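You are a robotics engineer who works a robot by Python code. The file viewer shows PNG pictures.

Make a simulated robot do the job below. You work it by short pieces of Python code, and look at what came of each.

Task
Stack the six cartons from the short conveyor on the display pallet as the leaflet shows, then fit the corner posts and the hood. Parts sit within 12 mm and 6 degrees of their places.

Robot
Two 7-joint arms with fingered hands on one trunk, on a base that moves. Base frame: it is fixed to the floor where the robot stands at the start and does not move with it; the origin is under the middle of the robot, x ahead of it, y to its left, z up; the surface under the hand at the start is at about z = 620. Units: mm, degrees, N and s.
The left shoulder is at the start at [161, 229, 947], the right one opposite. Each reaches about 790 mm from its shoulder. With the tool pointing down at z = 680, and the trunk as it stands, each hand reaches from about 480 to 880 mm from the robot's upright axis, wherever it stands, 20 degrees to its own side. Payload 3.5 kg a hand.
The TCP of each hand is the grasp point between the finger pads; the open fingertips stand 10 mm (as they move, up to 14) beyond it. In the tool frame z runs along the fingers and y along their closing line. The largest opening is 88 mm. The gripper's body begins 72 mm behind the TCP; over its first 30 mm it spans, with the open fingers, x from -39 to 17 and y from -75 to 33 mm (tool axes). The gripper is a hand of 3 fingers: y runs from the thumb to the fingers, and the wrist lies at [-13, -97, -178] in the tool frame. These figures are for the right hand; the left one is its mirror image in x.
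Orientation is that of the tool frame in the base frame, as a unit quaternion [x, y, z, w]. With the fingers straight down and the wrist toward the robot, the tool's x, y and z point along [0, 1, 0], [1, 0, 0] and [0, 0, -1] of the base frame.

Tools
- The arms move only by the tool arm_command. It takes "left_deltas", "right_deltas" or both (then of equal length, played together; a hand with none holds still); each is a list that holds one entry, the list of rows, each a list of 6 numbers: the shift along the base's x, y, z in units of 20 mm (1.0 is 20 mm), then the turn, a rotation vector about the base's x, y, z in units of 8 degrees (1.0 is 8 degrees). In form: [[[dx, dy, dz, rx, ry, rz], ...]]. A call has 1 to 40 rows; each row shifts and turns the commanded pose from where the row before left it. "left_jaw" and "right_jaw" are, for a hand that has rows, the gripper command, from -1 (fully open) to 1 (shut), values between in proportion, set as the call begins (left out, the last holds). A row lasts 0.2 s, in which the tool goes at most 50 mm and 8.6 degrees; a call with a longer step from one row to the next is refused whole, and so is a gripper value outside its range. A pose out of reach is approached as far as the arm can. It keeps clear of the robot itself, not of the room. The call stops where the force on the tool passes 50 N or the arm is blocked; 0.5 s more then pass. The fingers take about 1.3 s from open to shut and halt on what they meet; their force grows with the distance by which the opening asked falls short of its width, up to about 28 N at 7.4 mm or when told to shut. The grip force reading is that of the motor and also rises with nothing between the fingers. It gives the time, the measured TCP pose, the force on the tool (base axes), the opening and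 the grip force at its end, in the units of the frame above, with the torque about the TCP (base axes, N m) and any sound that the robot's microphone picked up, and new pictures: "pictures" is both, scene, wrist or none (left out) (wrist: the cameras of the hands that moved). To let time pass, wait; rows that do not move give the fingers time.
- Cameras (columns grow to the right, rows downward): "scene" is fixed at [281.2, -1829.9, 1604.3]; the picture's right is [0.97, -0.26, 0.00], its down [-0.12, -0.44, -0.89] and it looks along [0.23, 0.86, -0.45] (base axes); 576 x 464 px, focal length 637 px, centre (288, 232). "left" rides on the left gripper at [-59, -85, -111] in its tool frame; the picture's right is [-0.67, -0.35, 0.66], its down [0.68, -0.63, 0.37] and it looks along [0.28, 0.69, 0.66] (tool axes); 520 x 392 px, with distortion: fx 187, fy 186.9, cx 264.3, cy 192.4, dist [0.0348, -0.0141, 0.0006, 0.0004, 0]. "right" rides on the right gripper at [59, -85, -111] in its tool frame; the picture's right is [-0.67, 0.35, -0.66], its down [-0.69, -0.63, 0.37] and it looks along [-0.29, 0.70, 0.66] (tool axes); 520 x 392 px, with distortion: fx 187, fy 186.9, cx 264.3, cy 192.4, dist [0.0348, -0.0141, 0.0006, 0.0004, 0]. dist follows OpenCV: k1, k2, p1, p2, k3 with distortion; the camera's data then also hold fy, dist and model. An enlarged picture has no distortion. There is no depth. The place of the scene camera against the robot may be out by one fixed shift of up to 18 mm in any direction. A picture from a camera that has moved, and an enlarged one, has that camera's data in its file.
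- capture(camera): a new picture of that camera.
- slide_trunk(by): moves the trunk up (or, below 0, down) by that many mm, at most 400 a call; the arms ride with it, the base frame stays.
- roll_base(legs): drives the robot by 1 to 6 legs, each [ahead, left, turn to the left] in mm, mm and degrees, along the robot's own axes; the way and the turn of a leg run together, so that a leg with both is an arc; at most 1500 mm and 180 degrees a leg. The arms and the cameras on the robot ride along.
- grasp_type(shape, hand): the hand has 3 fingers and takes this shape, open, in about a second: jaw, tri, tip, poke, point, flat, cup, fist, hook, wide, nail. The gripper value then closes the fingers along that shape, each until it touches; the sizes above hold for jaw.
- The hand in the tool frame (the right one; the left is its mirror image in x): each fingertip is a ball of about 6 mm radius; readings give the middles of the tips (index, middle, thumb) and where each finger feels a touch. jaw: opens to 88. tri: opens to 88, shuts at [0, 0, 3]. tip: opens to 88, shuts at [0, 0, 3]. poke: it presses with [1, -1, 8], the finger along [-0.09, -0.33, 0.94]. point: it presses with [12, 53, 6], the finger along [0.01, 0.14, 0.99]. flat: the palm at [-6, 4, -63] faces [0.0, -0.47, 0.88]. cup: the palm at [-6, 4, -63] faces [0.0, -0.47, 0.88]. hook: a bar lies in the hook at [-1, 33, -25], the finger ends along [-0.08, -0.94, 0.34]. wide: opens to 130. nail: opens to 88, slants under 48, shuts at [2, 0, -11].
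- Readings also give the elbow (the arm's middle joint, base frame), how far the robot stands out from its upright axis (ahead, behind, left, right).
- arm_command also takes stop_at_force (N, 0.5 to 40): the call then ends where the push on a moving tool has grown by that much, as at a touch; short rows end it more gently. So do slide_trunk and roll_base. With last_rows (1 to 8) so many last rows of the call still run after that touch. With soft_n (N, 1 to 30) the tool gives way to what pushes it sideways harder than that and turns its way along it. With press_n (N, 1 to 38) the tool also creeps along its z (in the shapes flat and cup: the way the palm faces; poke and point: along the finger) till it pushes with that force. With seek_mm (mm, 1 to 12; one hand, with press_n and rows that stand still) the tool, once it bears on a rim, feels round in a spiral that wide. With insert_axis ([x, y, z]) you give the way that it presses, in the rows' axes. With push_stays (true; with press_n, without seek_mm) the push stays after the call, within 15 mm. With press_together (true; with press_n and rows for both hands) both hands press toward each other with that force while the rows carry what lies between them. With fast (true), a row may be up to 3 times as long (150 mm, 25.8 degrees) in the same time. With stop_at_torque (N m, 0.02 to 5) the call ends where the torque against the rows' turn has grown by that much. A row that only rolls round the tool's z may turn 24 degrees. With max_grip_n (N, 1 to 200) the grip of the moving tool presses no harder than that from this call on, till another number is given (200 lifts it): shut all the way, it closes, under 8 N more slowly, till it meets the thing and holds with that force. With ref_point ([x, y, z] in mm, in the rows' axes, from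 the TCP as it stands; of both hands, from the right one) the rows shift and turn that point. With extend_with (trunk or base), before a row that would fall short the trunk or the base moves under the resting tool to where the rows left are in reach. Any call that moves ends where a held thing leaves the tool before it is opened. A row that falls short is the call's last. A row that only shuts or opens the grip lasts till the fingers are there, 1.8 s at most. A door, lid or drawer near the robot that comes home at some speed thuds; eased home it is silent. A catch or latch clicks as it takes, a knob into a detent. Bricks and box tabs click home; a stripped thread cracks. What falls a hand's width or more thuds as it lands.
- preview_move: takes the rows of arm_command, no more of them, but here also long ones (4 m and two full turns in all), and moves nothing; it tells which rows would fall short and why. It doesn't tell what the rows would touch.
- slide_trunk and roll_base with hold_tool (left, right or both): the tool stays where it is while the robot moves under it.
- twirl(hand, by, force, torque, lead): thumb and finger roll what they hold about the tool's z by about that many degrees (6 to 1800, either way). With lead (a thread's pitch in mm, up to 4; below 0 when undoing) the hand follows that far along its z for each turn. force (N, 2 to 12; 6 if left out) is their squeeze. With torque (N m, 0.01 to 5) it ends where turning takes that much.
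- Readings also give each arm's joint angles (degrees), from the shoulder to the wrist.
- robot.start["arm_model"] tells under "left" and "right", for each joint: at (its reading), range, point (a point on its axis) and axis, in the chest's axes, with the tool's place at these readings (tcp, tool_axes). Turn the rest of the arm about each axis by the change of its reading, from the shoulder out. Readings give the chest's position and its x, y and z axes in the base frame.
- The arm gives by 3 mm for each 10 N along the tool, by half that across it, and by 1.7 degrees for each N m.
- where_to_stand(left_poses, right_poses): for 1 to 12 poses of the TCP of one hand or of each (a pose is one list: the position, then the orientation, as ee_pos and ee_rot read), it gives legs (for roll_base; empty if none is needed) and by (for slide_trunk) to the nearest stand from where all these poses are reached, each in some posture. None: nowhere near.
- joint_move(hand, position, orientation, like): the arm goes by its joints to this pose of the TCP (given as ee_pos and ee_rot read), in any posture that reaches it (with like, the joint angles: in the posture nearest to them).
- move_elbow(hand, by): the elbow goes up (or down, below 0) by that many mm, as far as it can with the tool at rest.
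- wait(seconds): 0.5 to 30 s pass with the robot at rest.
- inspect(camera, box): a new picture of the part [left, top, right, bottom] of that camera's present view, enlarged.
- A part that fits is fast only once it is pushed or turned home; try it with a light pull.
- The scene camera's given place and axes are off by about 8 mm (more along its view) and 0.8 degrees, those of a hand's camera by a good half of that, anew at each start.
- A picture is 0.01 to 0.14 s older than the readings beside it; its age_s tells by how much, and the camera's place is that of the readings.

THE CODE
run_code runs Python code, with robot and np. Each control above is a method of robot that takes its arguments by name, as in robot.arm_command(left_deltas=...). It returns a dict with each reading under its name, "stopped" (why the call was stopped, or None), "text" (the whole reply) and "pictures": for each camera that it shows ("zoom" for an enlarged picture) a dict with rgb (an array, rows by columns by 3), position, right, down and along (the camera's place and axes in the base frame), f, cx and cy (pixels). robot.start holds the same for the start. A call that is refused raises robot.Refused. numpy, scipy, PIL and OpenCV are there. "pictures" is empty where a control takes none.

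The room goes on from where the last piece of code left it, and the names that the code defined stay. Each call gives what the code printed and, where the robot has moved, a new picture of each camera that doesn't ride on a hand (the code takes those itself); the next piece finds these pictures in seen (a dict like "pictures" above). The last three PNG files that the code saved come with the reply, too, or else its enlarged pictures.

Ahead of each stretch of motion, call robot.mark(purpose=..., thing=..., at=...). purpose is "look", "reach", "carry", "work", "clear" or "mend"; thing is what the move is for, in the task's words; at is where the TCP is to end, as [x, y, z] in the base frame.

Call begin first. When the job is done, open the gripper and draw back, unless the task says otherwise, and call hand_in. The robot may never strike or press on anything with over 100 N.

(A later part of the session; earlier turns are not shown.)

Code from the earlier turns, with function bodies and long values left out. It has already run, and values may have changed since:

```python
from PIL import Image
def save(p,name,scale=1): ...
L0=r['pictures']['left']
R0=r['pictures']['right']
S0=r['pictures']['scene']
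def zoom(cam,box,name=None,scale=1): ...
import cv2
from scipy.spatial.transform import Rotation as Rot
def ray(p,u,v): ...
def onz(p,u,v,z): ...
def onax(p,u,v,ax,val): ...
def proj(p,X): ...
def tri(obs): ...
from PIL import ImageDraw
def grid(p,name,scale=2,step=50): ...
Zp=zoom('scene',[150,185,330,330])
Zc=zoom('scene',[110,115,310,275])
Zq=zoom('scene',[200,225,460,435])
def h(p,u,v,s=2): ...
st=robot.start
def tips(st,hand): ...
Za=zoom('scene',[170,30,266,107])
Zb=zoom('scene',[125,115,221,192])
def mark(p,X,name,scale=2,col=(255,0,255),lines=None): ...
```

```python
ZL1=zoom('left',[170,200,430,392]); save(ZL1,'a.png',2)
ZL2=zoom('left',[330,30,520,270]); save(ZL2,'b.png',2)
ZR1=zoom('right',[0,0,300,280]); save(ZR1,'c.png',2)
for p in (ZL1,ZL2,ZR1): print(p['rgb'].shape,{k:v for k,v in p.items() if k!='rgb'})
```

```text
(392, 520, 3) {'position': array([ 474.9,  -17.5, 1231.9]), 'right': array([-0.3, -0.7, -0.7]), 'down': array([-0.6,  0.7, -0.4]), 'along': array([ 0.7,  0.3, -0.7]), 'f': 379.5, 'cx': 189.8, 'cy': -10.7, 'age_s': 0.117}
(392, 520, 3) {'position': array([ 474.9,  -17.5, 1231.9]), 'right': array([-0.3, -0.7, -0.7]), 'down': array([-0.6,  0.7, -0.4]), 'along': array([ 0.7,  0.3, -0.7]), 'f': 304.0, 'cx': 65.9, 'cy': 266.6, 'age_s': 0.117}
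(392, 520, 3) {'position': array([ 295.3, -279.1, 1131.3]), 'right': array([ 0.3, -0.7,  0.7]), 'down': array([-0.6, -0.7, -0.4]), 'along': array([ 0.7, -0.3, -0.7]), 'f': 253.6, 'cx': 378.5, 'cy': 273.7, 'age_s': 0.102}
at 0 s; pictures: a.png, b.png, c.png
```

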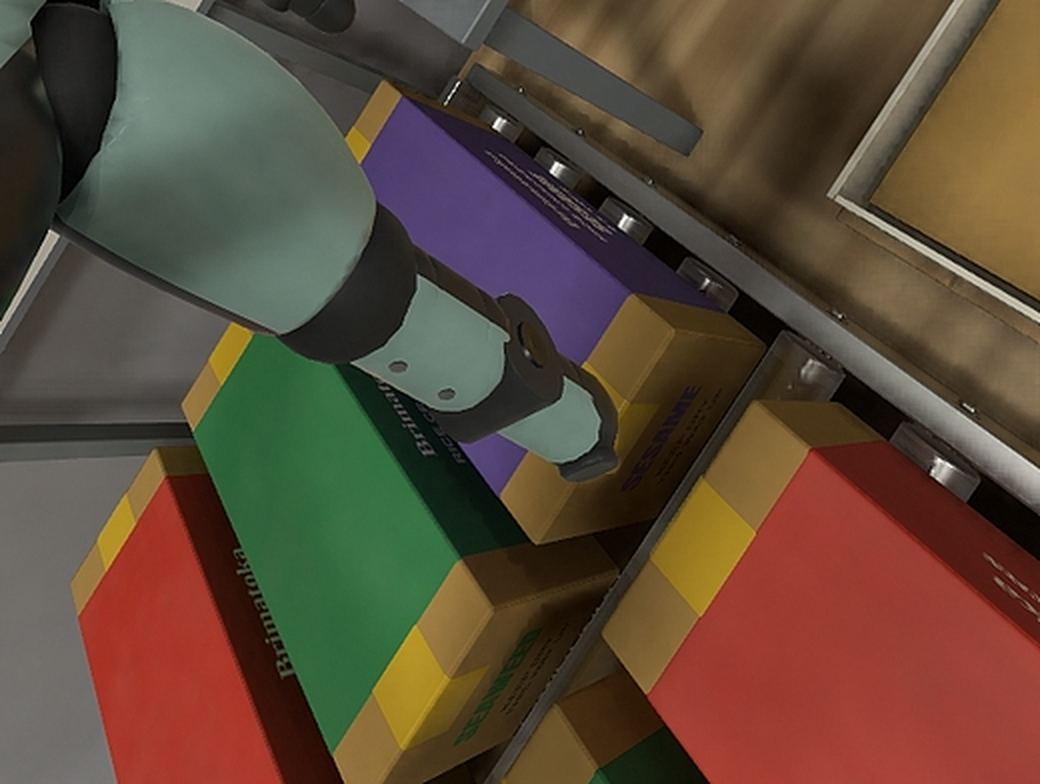

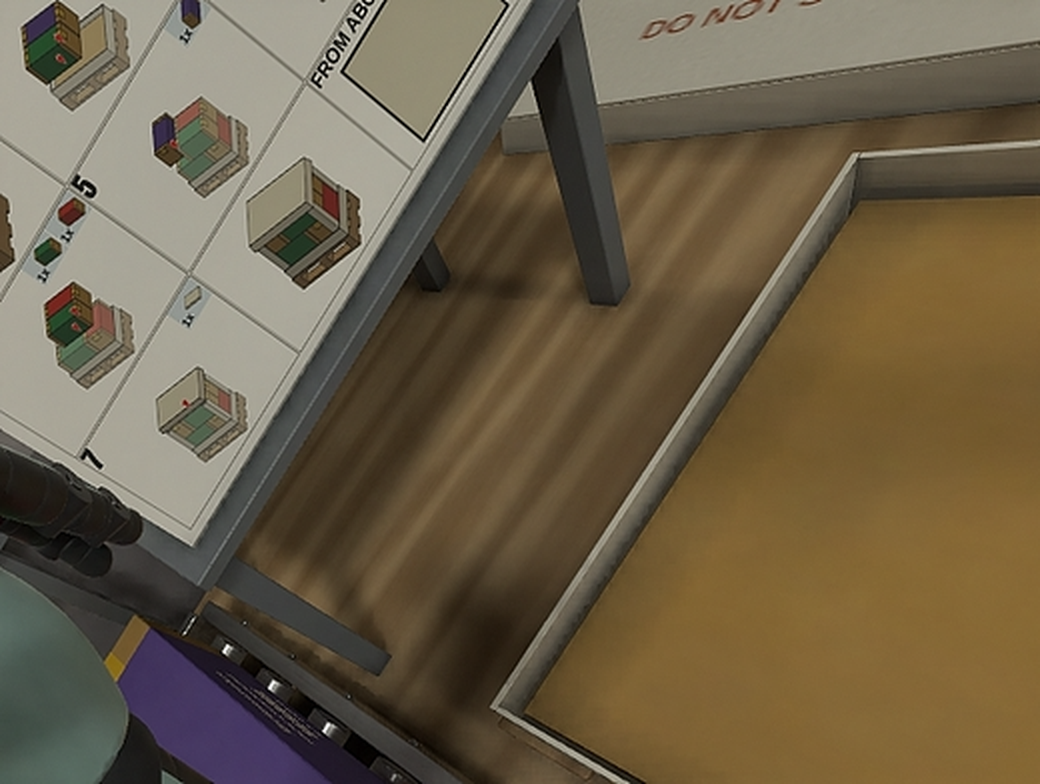

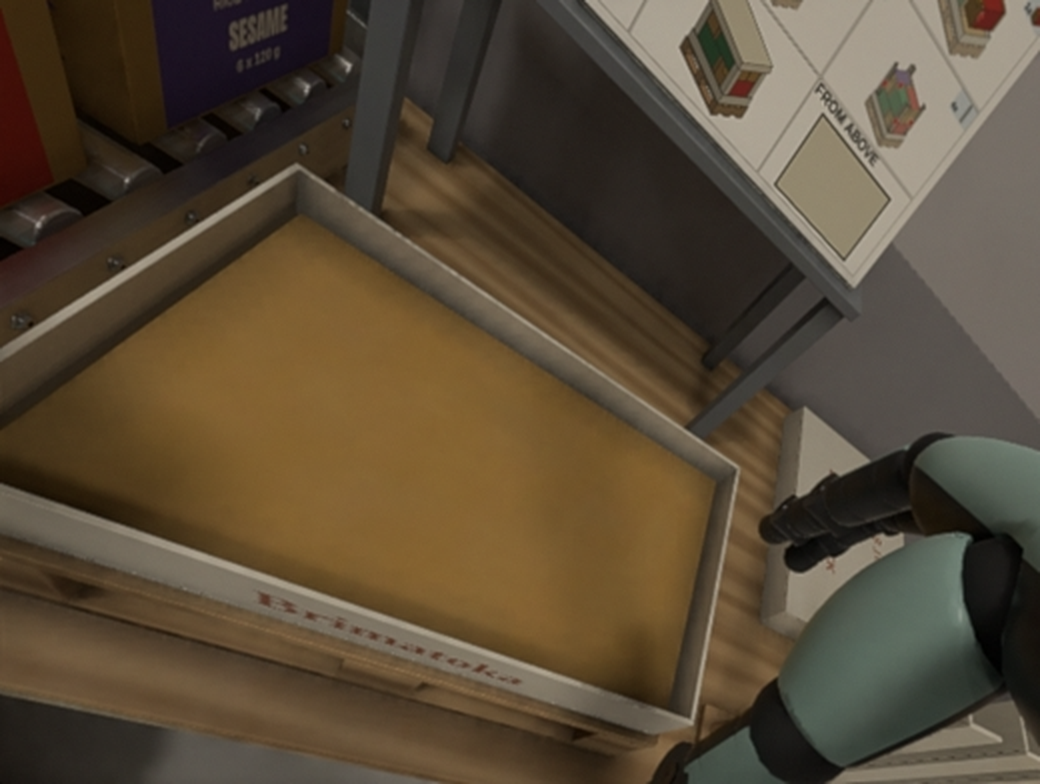

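```python
from scipy.optimize import least_squares
Zl=zoom('scene',[275,45,415,185])
def corr(p,cam,P):
    q=dict(p); M=np.stack([p['right'],p['down'],p['along']],1).astype(float)
    U,_,Vt=np.linalg.svd(M); M=U@Vt
    rv=np.radians([P[cam+'_r%d'%i] for i in range(3)]); t=np.array([P[cam+'_t%d'%i] for i in range(3)])
    M2=M@Rot.from_rotvec(rv).as_matrix()
    q['position']=np.array(p['position'])+M@t; q['right'],q['down'],q['along']=M2.T
    return q
P={}; PR={}
for cam,(sr,stt) in dict(scene=(0.6,12),left=(0.35,3),right=(0.35,3)).items():
    for i in range(3):
        P[f'{cam}_r{i}']=0.; PR[f'{cam}_r{i}']=(0,sr); P[f'{cam}_t{i}']=0.; PR[f'{cam}_t{i}']=(0,stt)
def rz(a):
    a=np.radians(a); return np.array([[np.cos(a),-np.sin(a),0],[np.sin(a),np.cos(a),0],[0,0,1]])
def boxpt(n,kind,sa,sb,z='zt'):
    return lambda P: np.array([P[n+'_x'],P[n+'_y'],P[kind+'_'+z]])+rz(P[n+'_a'])@np.array([sa*P[kind+'_L']/2,sb*P[kind+'_W']/2,0])
def free(n,X0):
    for i,k in enumerate('xyz'): P.setdefault(n+'_'+k,float(X0[i]))
    return lambda P: np.array([P[n+'_x'],P[n+'_y'],P[n+'_z']])
def fixed(X): 
    X=np.array(X,float); return lambda P: X
def setp(n,x,y,a): P[n+'_x']=x;P[n+'_y']=y;P[n+'_a']=a
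OBS=[]
def ob(p,cam,u,v,fn,sig=1.5,s=2,name=''): OBS.append((p,cam,u/s,v/s,fn,sig/s,name))
setp('tray',540,-220,18); P.update(tray_L=280,tray_W=400,tray_zt=785,tray_zb=720)
P.update(c_L=240,c_W=120,c_zt=840,c_zb=690)
for n,(x,y) in dict(N0=(420,110),N1=(370,260),N2=(320,410),F0=(680,200),F1=(630,350),F2=(580,500)).items(): setp(n,x,y,18)
for k in ('N2_x','N2_y','N2_a','N1_a','N1_x','N1_y'): PR[k]=(P[k],100 if k[-1]!='a' else 2)
setp('hood',900,-750,18); P.update(hood_L=400,hood_W=280,hood_zt=670,hood_zb=620)
PR['hood_zb']=(620,3)
T=lambda sa,sb,z='zt': boxpt('tray','tray',sa,sb,z)
C=lambda n,sa,sb,z='zt': boxpt(n,'c',sa,sb,z)
H=lambda sa,sb,z='zt': boxpt('hood','hood',sa,sb,z)
for (u,v),f in [((60,221),T(-1,1)),((585,86),T(1,1)),((1070,409),T(1,-1)),((487,600),T(-1,-1)),((492,735),T(-1,-1,'zb')),((70,337),T(-1,1,'zb')),((1068,531),T(1,-1,'zb'))]: ob(Zp,'scene',u,v,f,2,name='tray')
ob(ZL1,'left',827,195,T(1,1),name='tray'); ob(ZL2,'left',491,707,T(1,1),name='tray'); ob(ZL2,'left',853,153,T(1,-1),name='tray')
ob(ZR1,'right',298,164,T(1,1),name='tray'); ob(ZR1,'right',740,468,T(1,-1),name='tray'); ob(ZR1,'right',693,726,T(-1,-1),name='tray')
for (u,v),a in [((94,366),('N0',-1,1)),((181,441),('N0',-1,-1)),((612,341),('N0',1,-1)),((577,261),('F0',-1,1)),((677,326),('F0',-1,-1)),((1054,240),('F0',1,-1)),((1053,452),('F0',1,-1,'zb')),((455,185),('F1',-1,1)),((548,241),('F1',-1,-1)),((909,165),('F1',1,-1)),((808,114),('F1',1,1)),((688,52),('F2',1,1)),((780,100),('F2',1,-1))]: ob(Zc,'scene',u,v,C(*a),2,name=str(a))
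for (u,v),a in [((768,380),('F1',-1,1)),((961,501),('F1',-1,-1)),((1021,539),('F0',-1,1)),((1096,705),('N0',1,-1)),((14,759),('N0',-1,1))]: ob(Zb,'scene',u,v,C(*a),4,name=str(a))
for (u,v),a in [((386,79),('F0',1,-1)),((673,327),('F0',-1,-1)),((537,545),('F0',-1,1)),((767,345),('F0',-1,-1,'zb')),((757,400),('N0',1,-1)),((602,633),('N0',1,1)),((181,407),('F1',1,1)),((494,606),('F1',-1,-1)),((157,447),('F2',1,-1)),((70,585),('F2',1,1)),((555,704),('N1',1,-1))]: ob(ZL1,'left',u,v,C(*a),2,name=str(a))
ob(ZR1,'right',137,146,C('F0',-1,-1,'zb'),3,name='F0b')
for (u,v),f in [((603,425),H(-1,1)),((951,700),H(-1,-1)),((1114,217),H(1,1)),((946,781),H(-1,-1,'zb'))]: ob(Zq,'scene',u,v,f,2,name='hood')
ob(S0,'scene',1072,645,H(1,-1),2,name='hood')
ob(ZR1,'right',803,407,H(1,1),2,name='hood'); ob(ZL2,'left',504,153,H(1,1,'zb'),2,name='hood')
lb=free('lbl',(750,50,950)); rb=free('lbr',(850,-300,950)); lt=free('ltl',(850,50,1200))
ob(Zl,'scene',63,313,lb,1.5,1,'lb'); ob(ZL2,'left',193,545,lb,2,name='lb')
ob(Zl,'scene',340,449,rb,1.5,1,'rb'); ob(ZR1,'right',853,287,rb,2,name='rb'); ob(L0,'left',787,40,rb,2,name='rb')
ob(Zl,'scene',192,23,lt,1.5,1,'lt'); ob(L0,'left',294,224,lt,2,name='lt')
tl=tips(st,'left'); tr=tips(st,'right')
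ob(Za,'scene',794,729,fixed(tl[0]),4,name='tip'); ob(Za,'scene',396,748,fixed(tl[2]),4,name='tip')
ob(Zb,'scene',841,705,fixed(tr[1]),4,name='tip'); ob(Zb,'scene',347,730,fixed(tr[2]),4,name='tip')
def solve(OBS,P,PR,verbose=True,keys=None):
    keys=keys or list(P)
    def res(x,det=False):
        Q=dict(P); Q.update(zip(keys,x)); out=[]; cache={}
        for p,cam,u,v,fn,sig,name in OBS:
            if id(p) not in cache: cache[id(p)]=corr(p,cam,Q)
            e=(proj(cache[id(p)],fn(Q))[0]-(u,v))/sig; out+=list(e)
            if det and np.abs(e).max()>1.8: print(' ',cam,name,(u*2,v*2),e*sig*2)
        for k,(m,s) in PR.items(): out.append((Q[k]-m)/s)
        return np.array(out)
    s=least_squares(res,[P[k] for k in keys],loss='soft_l1',f_scale=2)
    P.update(zip(keys,s.x))
    if verbose: res(s.x,True); print('rms',np.sqrt(np.mean(res(s.x)**2)))
    cov=np.linalg.pinv(s.jac.T@s.jac)
    return dict(zip(keys,np.sqrt(np.diag(cov))))
SD=solve(OBS,P,PR)
print(', '.join(f'{k}={P[k]:.2f}±{SD[k]:.1f}' for k in P))
```

```text
left hood (504.0, 153.0) [3.6 1.1]
rms 0.5760521719542013
scene_r0=0.04±0.1, scene_t0=6.30±4.3, scene_r1=-0.59±0.1, scene_t1=5.54±2.5, scene_r2=-0.15±0.1, scene_t2=0.23±5.7, left_r0=0.23±0.2, left_t0=-5.48±2.4, left_r1=-0.20±0.2, left_t1=-4.65±2.6, left_r2=-0.24±0.1, left_t2=3.86±1.8, right_r0=-0.03±0.2, right_t0=3.64±2.6, right_r1=0.26±0.2, right_t1=-0.26±2.2, right_r2=-0.32±0.2, right_t2=5.84±1.9, tray_x=542.21±1.0, tray_y=-223.50±2.7, tray_a=19.15±0.2, tray_L=282.58±1.2, tray_W=413.49±1.7, tray_zt=775.93±1.6, tray_zb=715.11±1.8, c_L=256.47±1.1, c_W=126.86±0.9, c_zt=837.64±1.7, c_zb=698.66±2.4, N0_x=399.80±1.1, N0_y=113.27±3.5, N0_a=19.02±0.3, N1_x=346.20±1.7, N1_y=272.93±6.4, N1_a=18.01±2.0, N2_x=320.00±100.0, N2_y=410.00±100.0, N2_a=18.00±2.0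, F0_x=682.76±1.5, F0_y=210.83±3.7, F0_a=18.95±0.3, F1_x=629.12±1.6, F1_y=367.29±4.2, F1_a=19.21±0.3, F2_x=575.47±2.1, F2_y=522.31±5.4, F2_a=19.16±0.8, hood_x=981.72±2.8, hood_y=-630.55±3.1, hood_a=19.30±0.3, hood_L=418.69±2.7, hood_W=286.89±2.1, hood_zt=669.08±2.3, hood_zb=617.98±2.3, lbl_x=741.77±1.9, lbl_y=77.01±3.6, lbl_z=942.65±2.0, lbr_x=880.76±2.2, lbr_y=-316.74±2.9, lbr_z=941.21±1.6, ltl_x=881.27±2.4, ltl_y=123.79±4.1, ltl_z=1202.52±1.5
at 0 s; pictures: 022_zoom.png
```

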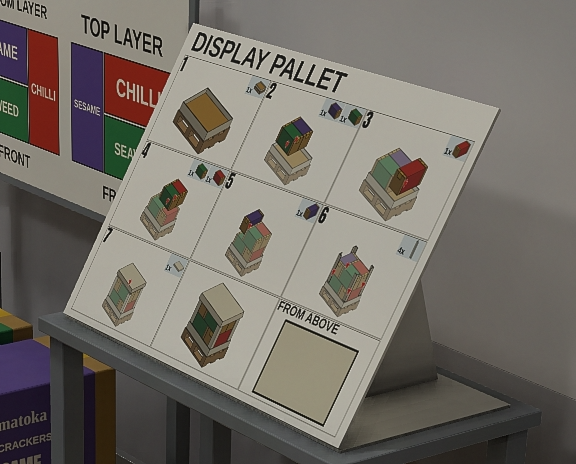

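```python
A=19.15
RT=rz(A)
def toT(X): return np.array(X,float)@RT
def toB(U): return np.array(U,float)@RT.T
def cs(p): return corr(p,'scene',P)
def cl(p): return corr(p,'left',P)
def cr(p): return corr(p,'right',P)
def onT(p,u,v,ax,val,s=2):
    o,d=ray(p,u/s,v/s); o=toT(o); d=toT(d); return o+d*(val-o[ax])/d[ax]
for n in ['tray','N0','N1','F0','F1','F2','hood']: print(n,toT([P[n+'_x'],P[n+'_y'],0]))
for n in ['lbl','lbr','ltl']: print(n,toT([P[n+'_x'],P[n+'_y'],P[n+'_z']]))
print('table front edge',onT(cs(Zq),20,455,2,620),onT(cs(Zq),440,900,2,620),onT(cs(S0),1113,683,2,620),onT(cs(S0),700,925,2,620))
print('post base',onT(cs(Zq),565,920,2,620),onT(cs(Zq),691,855,2,620),onT(cs(Zq),203,558,2,620))
print('pallet corner',onT(cs(Zq),121,468,2,620))
Z1=zoom('scene',[215,188,275,236]); Z2=zoom('scene',[290,370,370,435]); Z3=zoom('scene',[245,225,341,302])
save(Z1,'a.png',2); save(Z2,'b.png',2); save(Z3,'c.png',2)
```

```text
tray [ 438.9 -389.     0. ]
N0 [414.8 -24.1   0. ]
N1 [416.6 144.3   0. ]
F0 [714.1 -24.8   0. ]
F1 [714.8 140.6   0. ]
F2 [715.  304.6   0. ]
hood [ 720.5 -917.7    0. ]
lbl [ 726.  -170.6  942.7]
lbr [ 728.1 -588.1  941.2]
ltl [ 873.1 -172.2 1202.5]
table front edge [ 249.1 -551.5  620. ] [ 250.2 -990.9  620. ] [  966.7 -1102.5   620. ] [  281.6 -1123.3   620. ]
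post base [  292.2 -1034.6   620. ] [  369.3 -1034.    620. ] [ 289.6 -698.   620. ]
pallet corner [ 292.7 -596.5  620. ]
at 0 s; pictures: a.png, b.png, c.png
```

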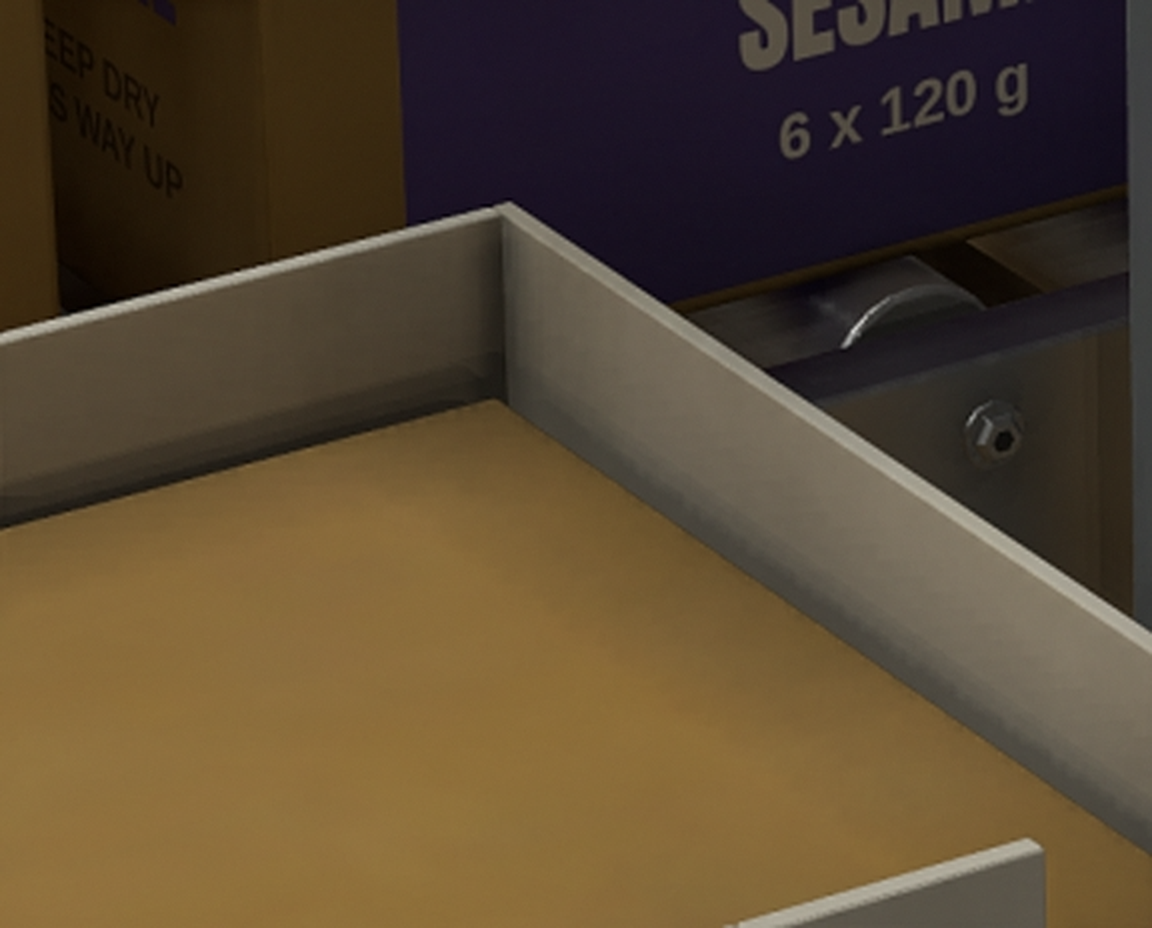

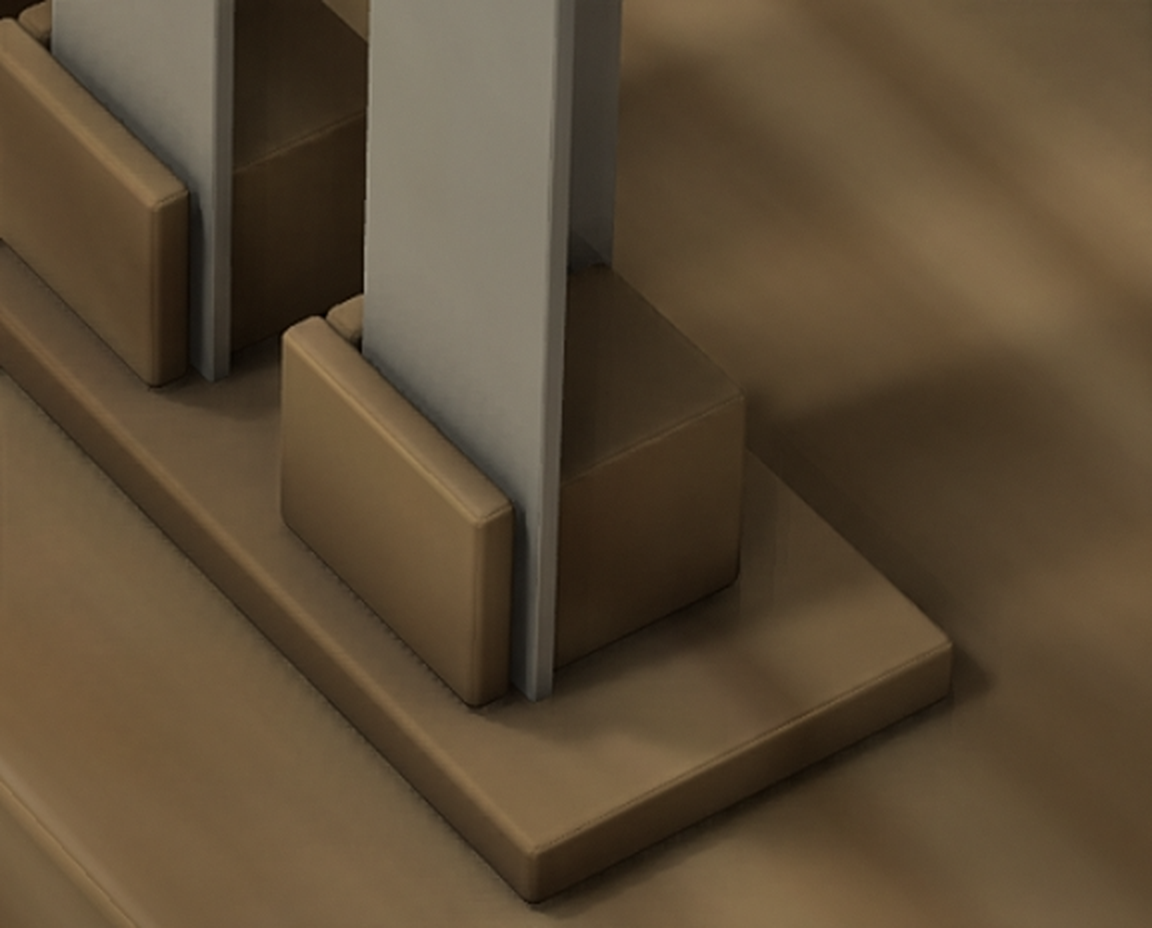

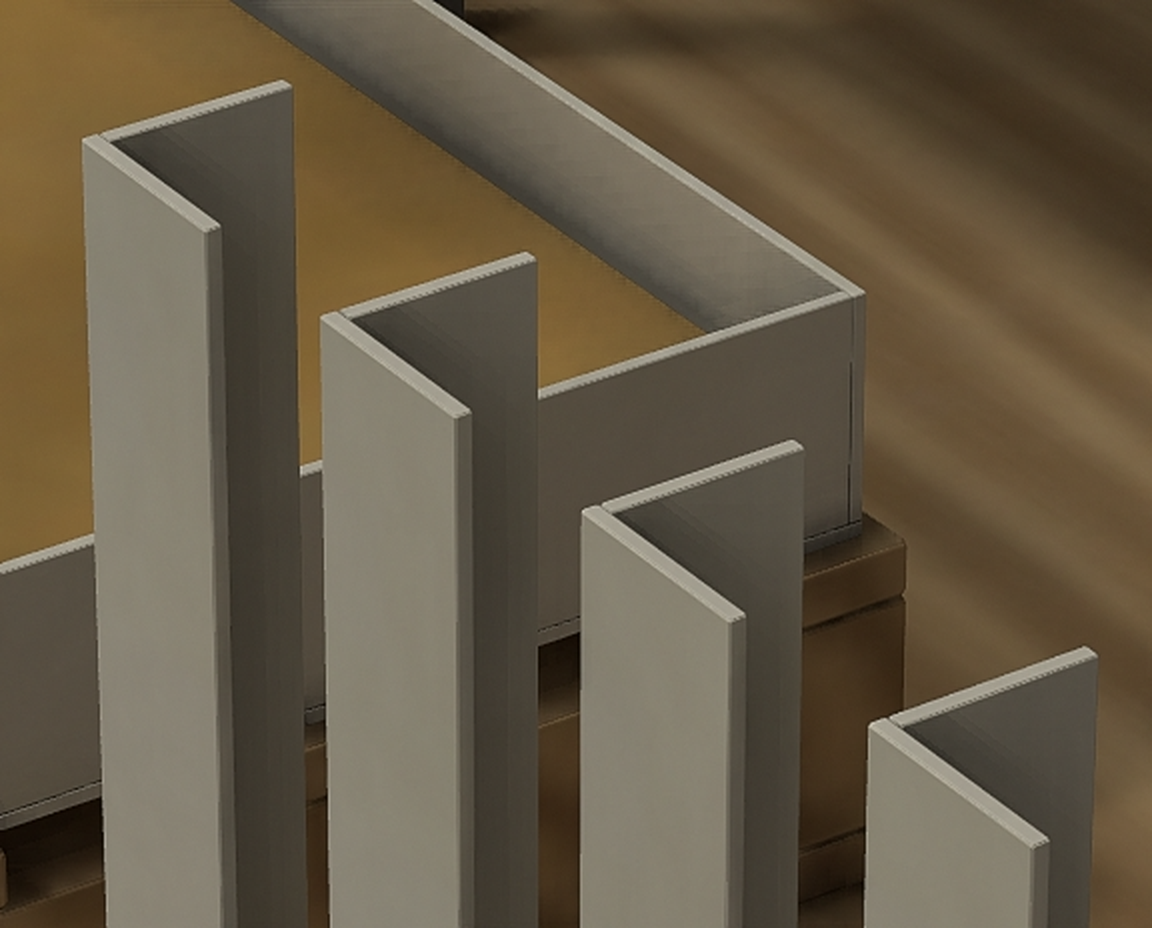

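```python
b0=onT(cs(Z2),533,903,2,619); print('base',b0, onT(cs(Z2),533,853,0,b0[0]))
pb=onT(cs(Z2),535,701,2,629); print('post4 bottom leg end',pb)
pt=onT(cs(Z3),1033,849,0,pb[0]); print('top',pt, onT(cs(Z3),1033,849,1,pb[1]))
zt=pt[2]
for pts in [((82,140),(207,233),(283,80),(293,86)),((320,316),(456,418),(528,252),(537,259)),((581,510),(729,623),(794,439),(803,446)),((868,724),(1033,849),(1088,646),(1098,654))]:
    print([onT(cs(Z3),*q,2,zt) for q in pts])
print('holder top',onT(cs(Z2),745,395,1,pb[1]+3))
# pad
print('pad corner',tri([h(cs(Z1),496,398),h(cl(ZL1),869,203),h(cr(ZR1),302,213)]))
print('pad corner',toT(tri([h(cs(Z1),496,398),h(cl(ZL1),869,203),h(cr(ZR1),302,213)])[0]))
print('pad corner FR',toT(tri([h(cl(ZL2),860,199),h(cr(ZR1),716,481)])[0]))
print('tray FL',toT(T(1,1)(P)),toT(T(1,-1)(P)),toT(T(-1,-1)(P)))
print('wall', onT(cs(Z1),508,201,2,776),onT(cs(Z1),503,217,2,776))
# shelf
print('shelf corners', toT(tri([h(cs(S0),539,283),h(cl(ZL2),200,588)])[0]), toT(tri([h(cs(S0),720,368),h(cr(ZR1),861,292)])[0]))
print('pattern board', toT(tri([h(cs(S0),487,39),h(cl(L0),222,266)])[0]),toT(tri([h(cs(S0),493,188),h(cl(L0),290,650)])[0]))
print('conveyor corner', onT(cs(Zc),183,838,2,619), onT(cs(Zp),1031,172,2,619))
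print(onT(cs(Zc),172,716,0,onT(cs(Zc),183,838,2,619)[0]))
print('N2 top edge', onT(cs(Zb),87,324,2,838),onT(cs(Zb),507,385,2,838), onT(cs(Zb),40,487,2,838))
print('N1 ', onT(cs(Zb),50,692,2,838),onT(cs(Zb),565,423,2,838))
save(zoom('scene',[0,200,200,464]),'a.png',2)
save(zoom('scene',[240,100,440,290]),'b.png',2)
```

```text
base [  291.7 -1033.4   619. ] [  291.7 -1033.    628.4]
post4 bottom leg end [  310.4 -1008.5   629. ]
top [  310.4 -1008.    939.9] [  310.  -1008.5   940.3]
[array([ 311. , -709.7,  939.9]), array([ 311. , -754.9,  939.9]), array([ 355.9, -709.5,  939.9]), array([ 356.2, -712.7,  939.9])]
[array([ 311.1, -793.6,  939.9]), array([ 310.9, -838.9,  939.9]), array([ 356. , -794.1,  939.9]), array([ 355.9, -797.3,  939.9])]
[array([ 311. , -878. ,  939.9]), array([ 310.4, -923.3,  939.9]), array([ 356. , -878.2,  939.9]), array([ 355.9, -881.1,  939.9])]
[array([ 310.8, -962.5,  939.9]), array([  310.4, -1008. ,   939.9]), array([ 356. , -962.9,  939.9]), array([ 355.8, -965.9,  939.9])]
holder top [  350.7 -1005.5   666.1]
pad corner (array([602.3,   7. , 745.4]), [0.4, 0.9, 0.6])
pad corner [ 571.3 -191.   745.4]
pad corner FR [ 569.6 -584.6  748.6]
tray FL [ 580.2 -182.3  775.9] [ 580.2 -595.8  775.9] [ 297.6 -595.7  775.9]
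wall [ 580.1 -182.6  776. ] [ 576.1 -187.8  776. ]
shelf corners [ 710.2 -149.2  932.6] [ 721.6 -596.   941.4]
pattern board [ 639.6 -137.5 1273.6] [940.  390.7 938.9]
conveyor corner [ 253.3 -112.1  619. ] [ 903.2 -117.3  619. ]
[ 253.3 -118.2  696.6]
N2 top edge [435.  368.5 838. ] [518.9 243.5 838. ] [369.2 236.4 838. ]
N1  [311.7  79.3 838. ] [519.1 202.3 838. ]
at 0 s; pictures: a.png, b.png
```

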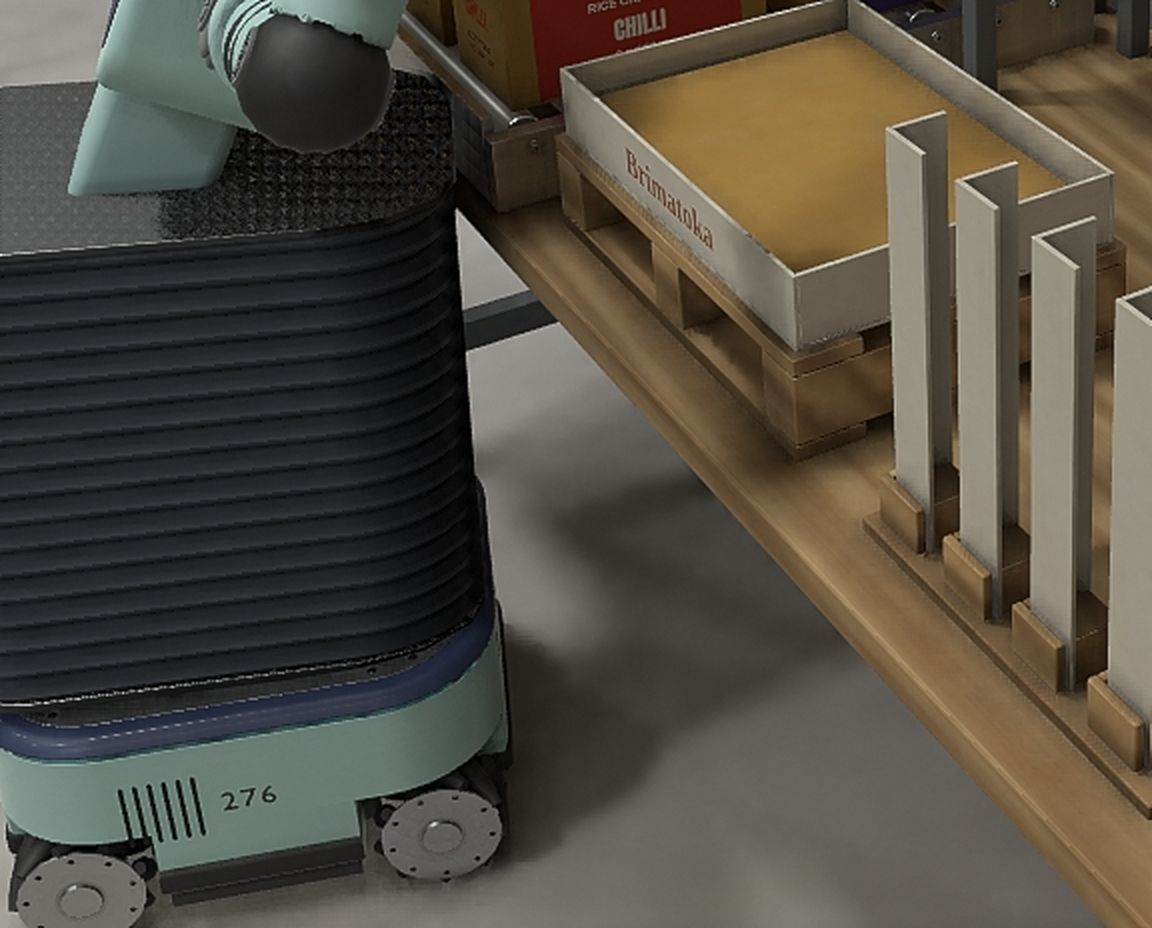

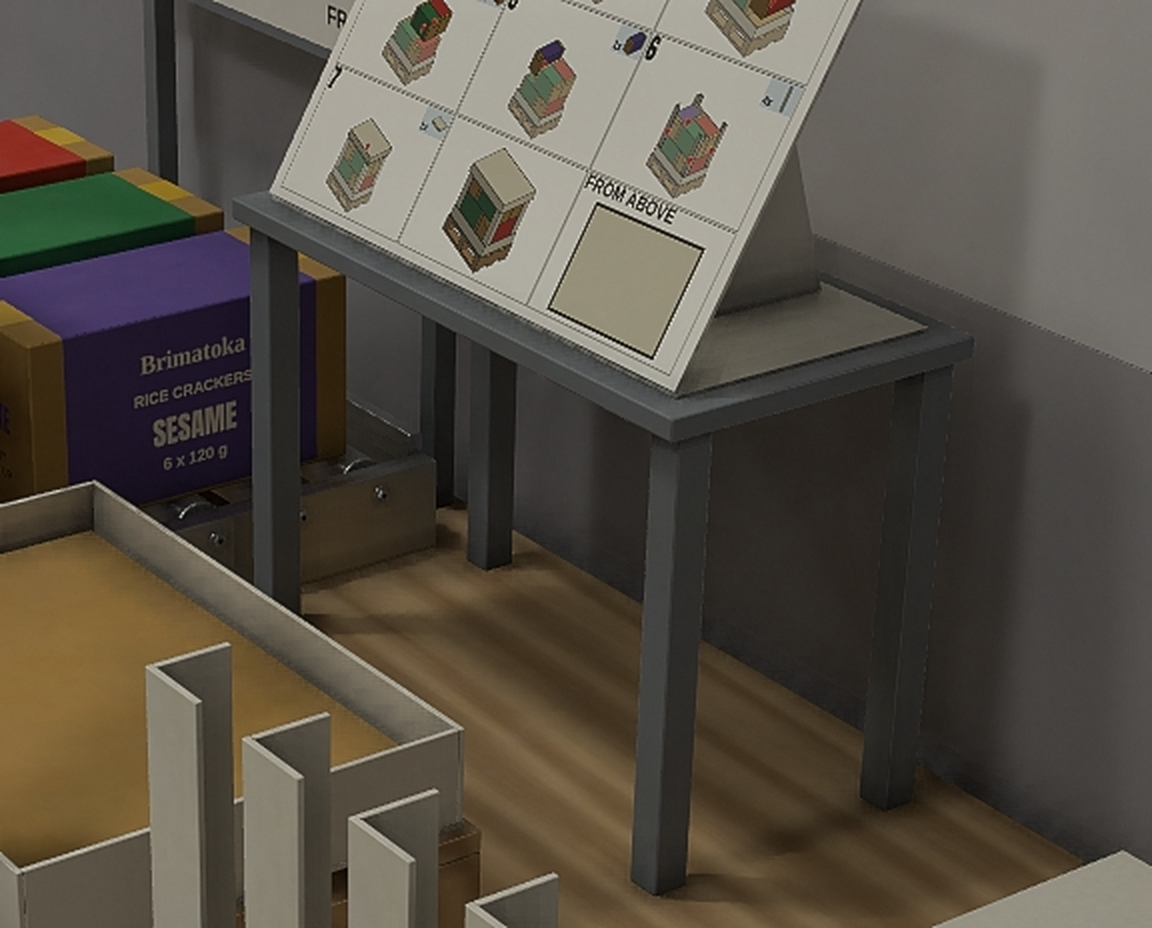

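```python
AM=robot.start['arm_model']
def rodr(a,t):
    K=np.array([[0,-a[2],a[1]],[a[2],0,-a[0]],[-a[1],a[0],0]]); return np.eye(3)+np.sin(t)*K+(1-np.cos(t))*K@K
ARM={}
for hnd in ('left','right'):
    m=AM[hnd]; ax=np.array(m['axis']); ax/=np.linalg.norm(ax,axis=1)[:,None]
    Rt=np.array(m['tool_axes']).T; U,_,Vt=np.linalg.svd(Rt)
    ARM[hnd]=dict(q0=np.array(m['at']),ax=ax,pt=np.array(m['point']),tcp=np.array(m['tcp']),R=U@Vt,lo=np.array(m['range'])[:,0],hi=np.array(m['range'])[:,1])
def fk(hnd,q,full=False):
    m=ARM[hnd]; R=np.eye(3); t=np.zeros(3); pts=[]; axs=[]
    for i in range(7):
        pts.append(R@m['pt'][i]+t); axs.append(R@m['ax'][i])
        Ri=rodr(m['ax'][i],np.radians(q[i]-m['q0'][i])); ti=m['pt'][i]-Ri@m['pt'][i]
        t=R@ti+t; R=R@Ri
    p=R@m['tcp']+t; Ro=R@m['R']
    return (p,Ro,np.array(pts),np.array(axs)) if full else (p,Ro)
def chest(st):
    M=np.array(st['chest axes']).T; U,_,Vt=np.linalg.svd(M); return np.array(st['chest position']),U@Vt
c0,Rc0=chest(st)
for hnd in ('left','right'):
    p,R,pts,axs=fk(hnd,st[hnd+'_joint angles'],True)
    print(c0+Rc0@p, st[hnd+'_ee_pos']); print(c0+pts@Rc0.T)
    print('in tool',(pts-p)@R, (axs@R).round(2).tolist())
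    p,R,pts,axs=fk(hnd,[0,0,0,0,0,0,0],True); print('zero',pts,axs.round(2).tolist(),p,R.round(2).tolist())
print('base top', onT(cs(S0),120,545,2,720),onT(cs(S0),250,450,2,720))
for q in [(30,913),(250,877)]:
    print('wheel',onz(*h(cs(S0),*q),50))
import inspect as insp
print([m for m in dir(robot) if not m.startswith('_')])
```

```text
[ 554.4   44.8 1123. ] [559.1, 41.9, 1121.5]
[[ 136.8  173.7  918.2]
 [ 160.4  230.   947.1]
 [ 225.   255.6 1004.8]
 [ 377.4  288.4 1149.5]
 [ 416.4  223.7 1208.6]
 [ 456.9   57.3 1300.5]
 [ 490.1   57.4 1256.7]]
in tool [[ 129.9 -417.9  203.5]
 [ 186.1 -394.2  174.7]
 [ 211.5 -329.3  117.2]
 [ 244.  -176.4  -27.1]
 [ 179.2 -137.4  -86.1]
 [  12.7  -97.  -177.9]
 [  12.7  -63.8 -133.9]] [[-0.95, -0.13, 0.27], [-0.13, -0.63, -0.77], [-0.28, -0.72, 0.64], [-0.21, 0.69, 0.69], [0.86, -0.21, 0.47], [0.3, -0.95, 0.09], [0.0, -0.6, -0.8]]
zero [[  35.5  174.1   -0.4]
 [  35.5  241.6   -0.5]
 [  35.9  241.4  -90.8]
 [  65.7  241.2 -301.5]
 [  37.3  241.1 -393. ]
 [  38.3  240.9 -587.4]
 [  38.5  240.8 -642.4]] [[0.0, -0.96, -0.29], [1.0, -0.0, 0.0], [-0.0, 0.0, 1.0], [-0.0, -1.0, 0.0], [-0.0, 0.0, 1.0], [-0.0, -0.87, 0.5], [-0.0, 0.0, 1.0]] [   9.5  227.9 -787.9] [[0.0, 0.8, -0.6], [1.0, -0.0, -0.0], [-0.0, -0.6, -0.8]]
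[ 375.1 -337.  1023.2] [380.8, -339.4, 1020.3]
[[ 136.9 -172.3  918.2]
 [ 135.7 -239.7  918.8]
 [ 143.3 -328.   935.8]
 [ 173.9 -528.4 1000.7]
 [ 213.1 -485.3 1077. ]
 [ 277.5 -349.8 1200.6]
 [ 310.8 -349.7 1156.8]]
in tool [[ 164.8 -238.6  104. ]
 [  97.4 -239.8  103.3]
 [   9.1 -232.2   86.3]
 [-191.3 -201.4   21.6]
 [-148.2 -161.9  -54.5]
 [ -12.7  -96.9 -177.8]
 [ -12.7  -63.7 -133.9]] [[-0.96, 0.13, -0.27], [0.02, -0.87, -0.49], [-0.98, 0.08, -0.19], [0.01, -0.89, -0.46], [0.7, 0.33, -0.63], [0.14, 0.98, -0.11], [0.0, 0.6, 0.8]]
zero [[  35.4 -171.9    0. ]
 [  35.3 -239.3    0.1]
 [  35.7 -239.4  -90.2]
 [  65.5 -239.6 -300.9]
 [  37.  -239.7 -392.6]
 [  37.8 -239.9 -586.9]
 [  38.2 -240.  -641.9]] [[-0.0, -0.95, 0.3], [-1.0, 0.0, -0.0], [0.0, -0.0, -1.0], [-0.0, -1.0, 0.0], [0.0, -0.0, -1.0], [0.0, -0.87, -0.5], [0.0, -0.0, -1.0]] [   9.1 -227.4 -787.4] [[0.0, 0.8, -0.6], [1.0, -0.0, -0.0], [-0.0, -0.6, -0.8]]
base top [ -19.  -230.9  720. ] [235.1 -47.5 720. ]
wheel [-186.3 -173.7   50. ]
wheel [ 155.  -182.4   50. ]
['Refused', 'start']
at 0 s; pictures: none, as the robot has not moved
```

```python
robot.mark(purpose='reach',thing='sesame carton (hands flat for the squeeze)',at=[292,424,840])
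r=robot.grasp_type(shape='flat',hand='left')
r=robot.grasp_type(shape='flat',hand='right'); print(r['text']); st=r
Za2=zoom('scene',[170,25,266,102]); Zb2=zoom('scene',[125,110,221,187])
mark(cs(Za2),tips(st,'left'),'a.png'); mark(cs(Zb2),tips(st,'right'),'b.png')
l=robot.capture(camera='left')['pictures']['left']; mark(cl(l),tips(st,'left'),'c.png')
```

```text
time_s: 1.8
left_ee_pos: [558.8, 42.2, 1121.0]
left_ee_rot: [0.707, 0.707, 0.0, -0.001]
left_ft_force: [0.3, -0.6, 0.0]
left_ft_torque: [-0.01, -0.01, 0.0]
left_opening: 0.1
left_grip_force: 0.1
left_shape: flat
left_fingertips: [[-8.7, 78.6, -18.1], [9.0, 85.1, -11.4], [-33.4, 48.6, -40.1]]
left_joint angles: [154.3, 49.5, -69.7, 78.2, 139.9, -132.0, 110.7]
left_elbow: [378.2, 285.5, 1147.5]
right_ee_pos: [380.7, -339.0, 1020.4]
right_ee_rot: [0.707, 0.707, 0.0, -0.001]
right_ft_force: [-0.1, -0.5, 0.2]
right_ft_torque: [-0.02, -0.01, -0.01]
right_opening: 0.1
right_grip_force: 0.2
right_shape: flat
right_fingertips: [[8.8, 79.2, -19.2], [-8.6, 84.9, -12.2], [41.2, 42.9, -36.2]]
right_joint angles: [-3.9, 102.0, 92.5, 122.3, 161.5, -137.8, 99.5]
right_elbow: [173.7, -529.7, 1000.5]
trunk travel left (down, up): [-40.0, 415.0]
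robot x, y, heading: [-1.1, -4.8, 0.1]
stands out: [652.0, 248.0, 357.0, 596.0]
chest position: [105.2, -0.4, 933.9]
chest axes: [[0.8989, 0.0005, -0.4382], [0.0, 1.0, 0.0012], [0.4382, -0.0011, 0.8989]]
at 2 s; pictures: scene, a.png, b.png, c.png
```

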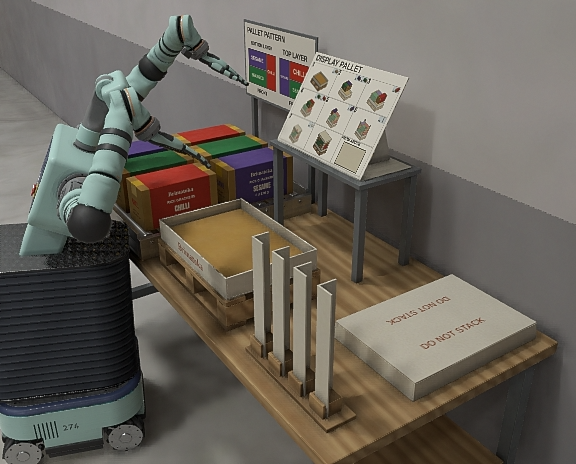

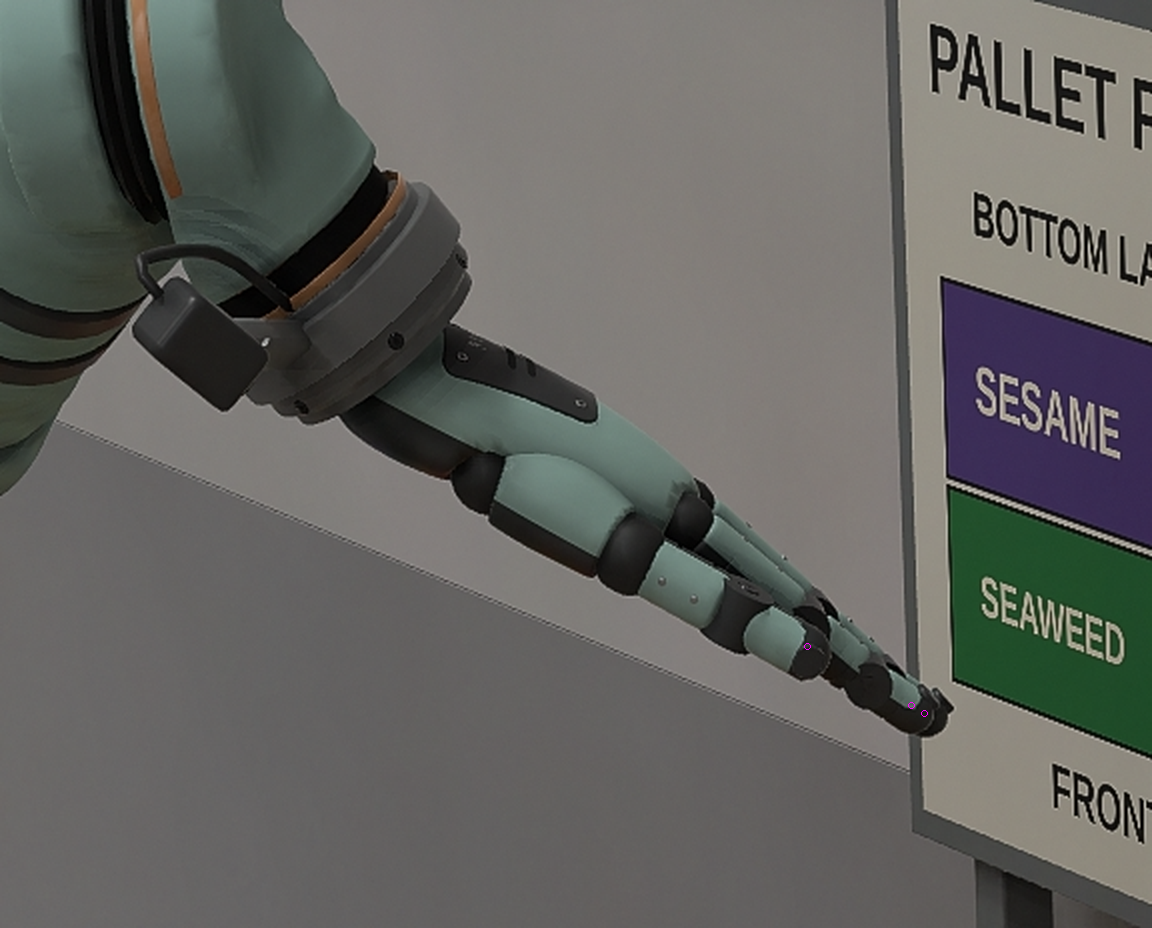

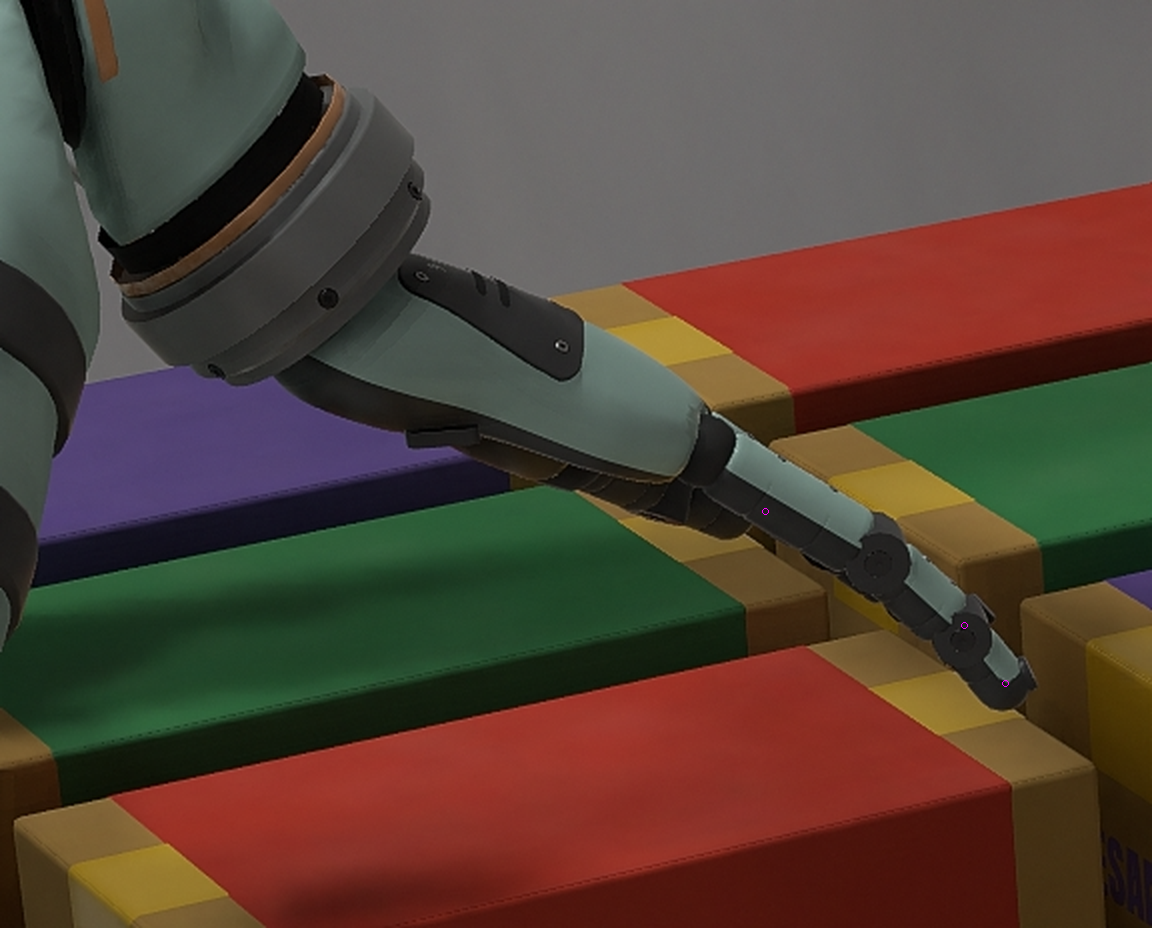

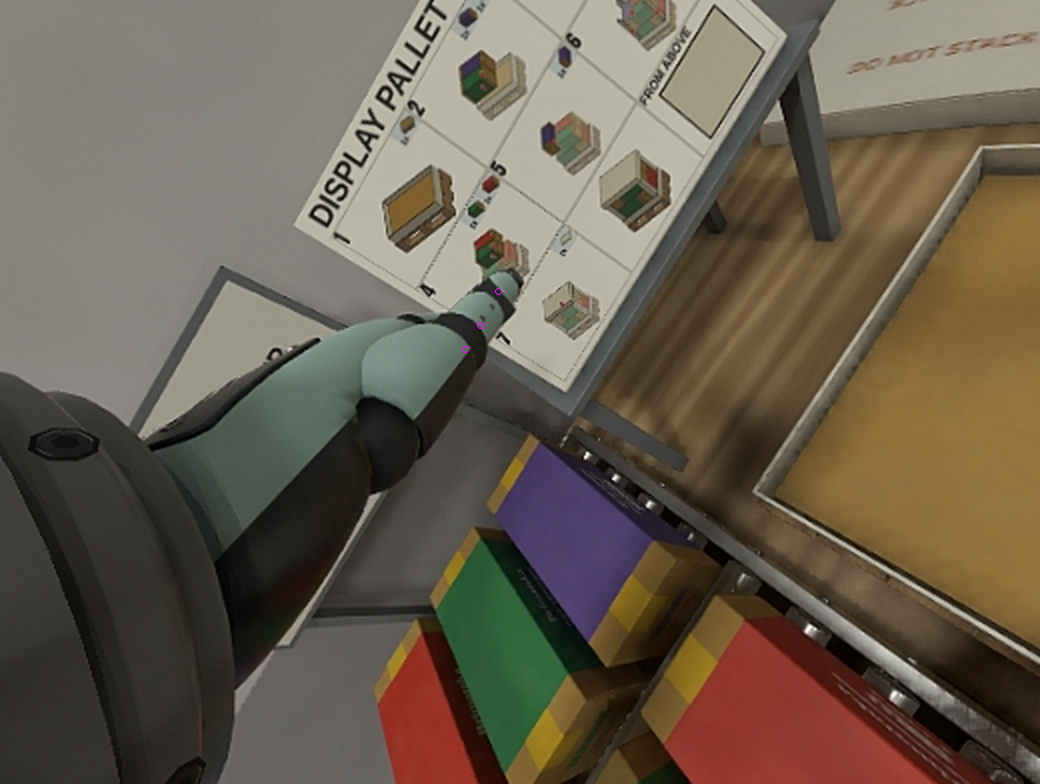

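```python
R1=robot.capture(camera='right')['pictures']['right']; save(R1,'a.png',2)
Zu=zoom('scene',[330,330,576,464]); save(Zu,'b.png',2)
Zv=zoom('scene',[60,180,220,320]); save(Zv,'c.png',2)
r=robot.wait(seconds=0.5) if False else None
print(onz(*h(cr(R0),603,712),0),toT(onz(*h(cr(R0),603,712),0)))
```

```text
[  600.3 -1635.6     0. ] [   30.6 -1742.      0. ]
at 2 s; pictures: a.png, b.png, c.png
```

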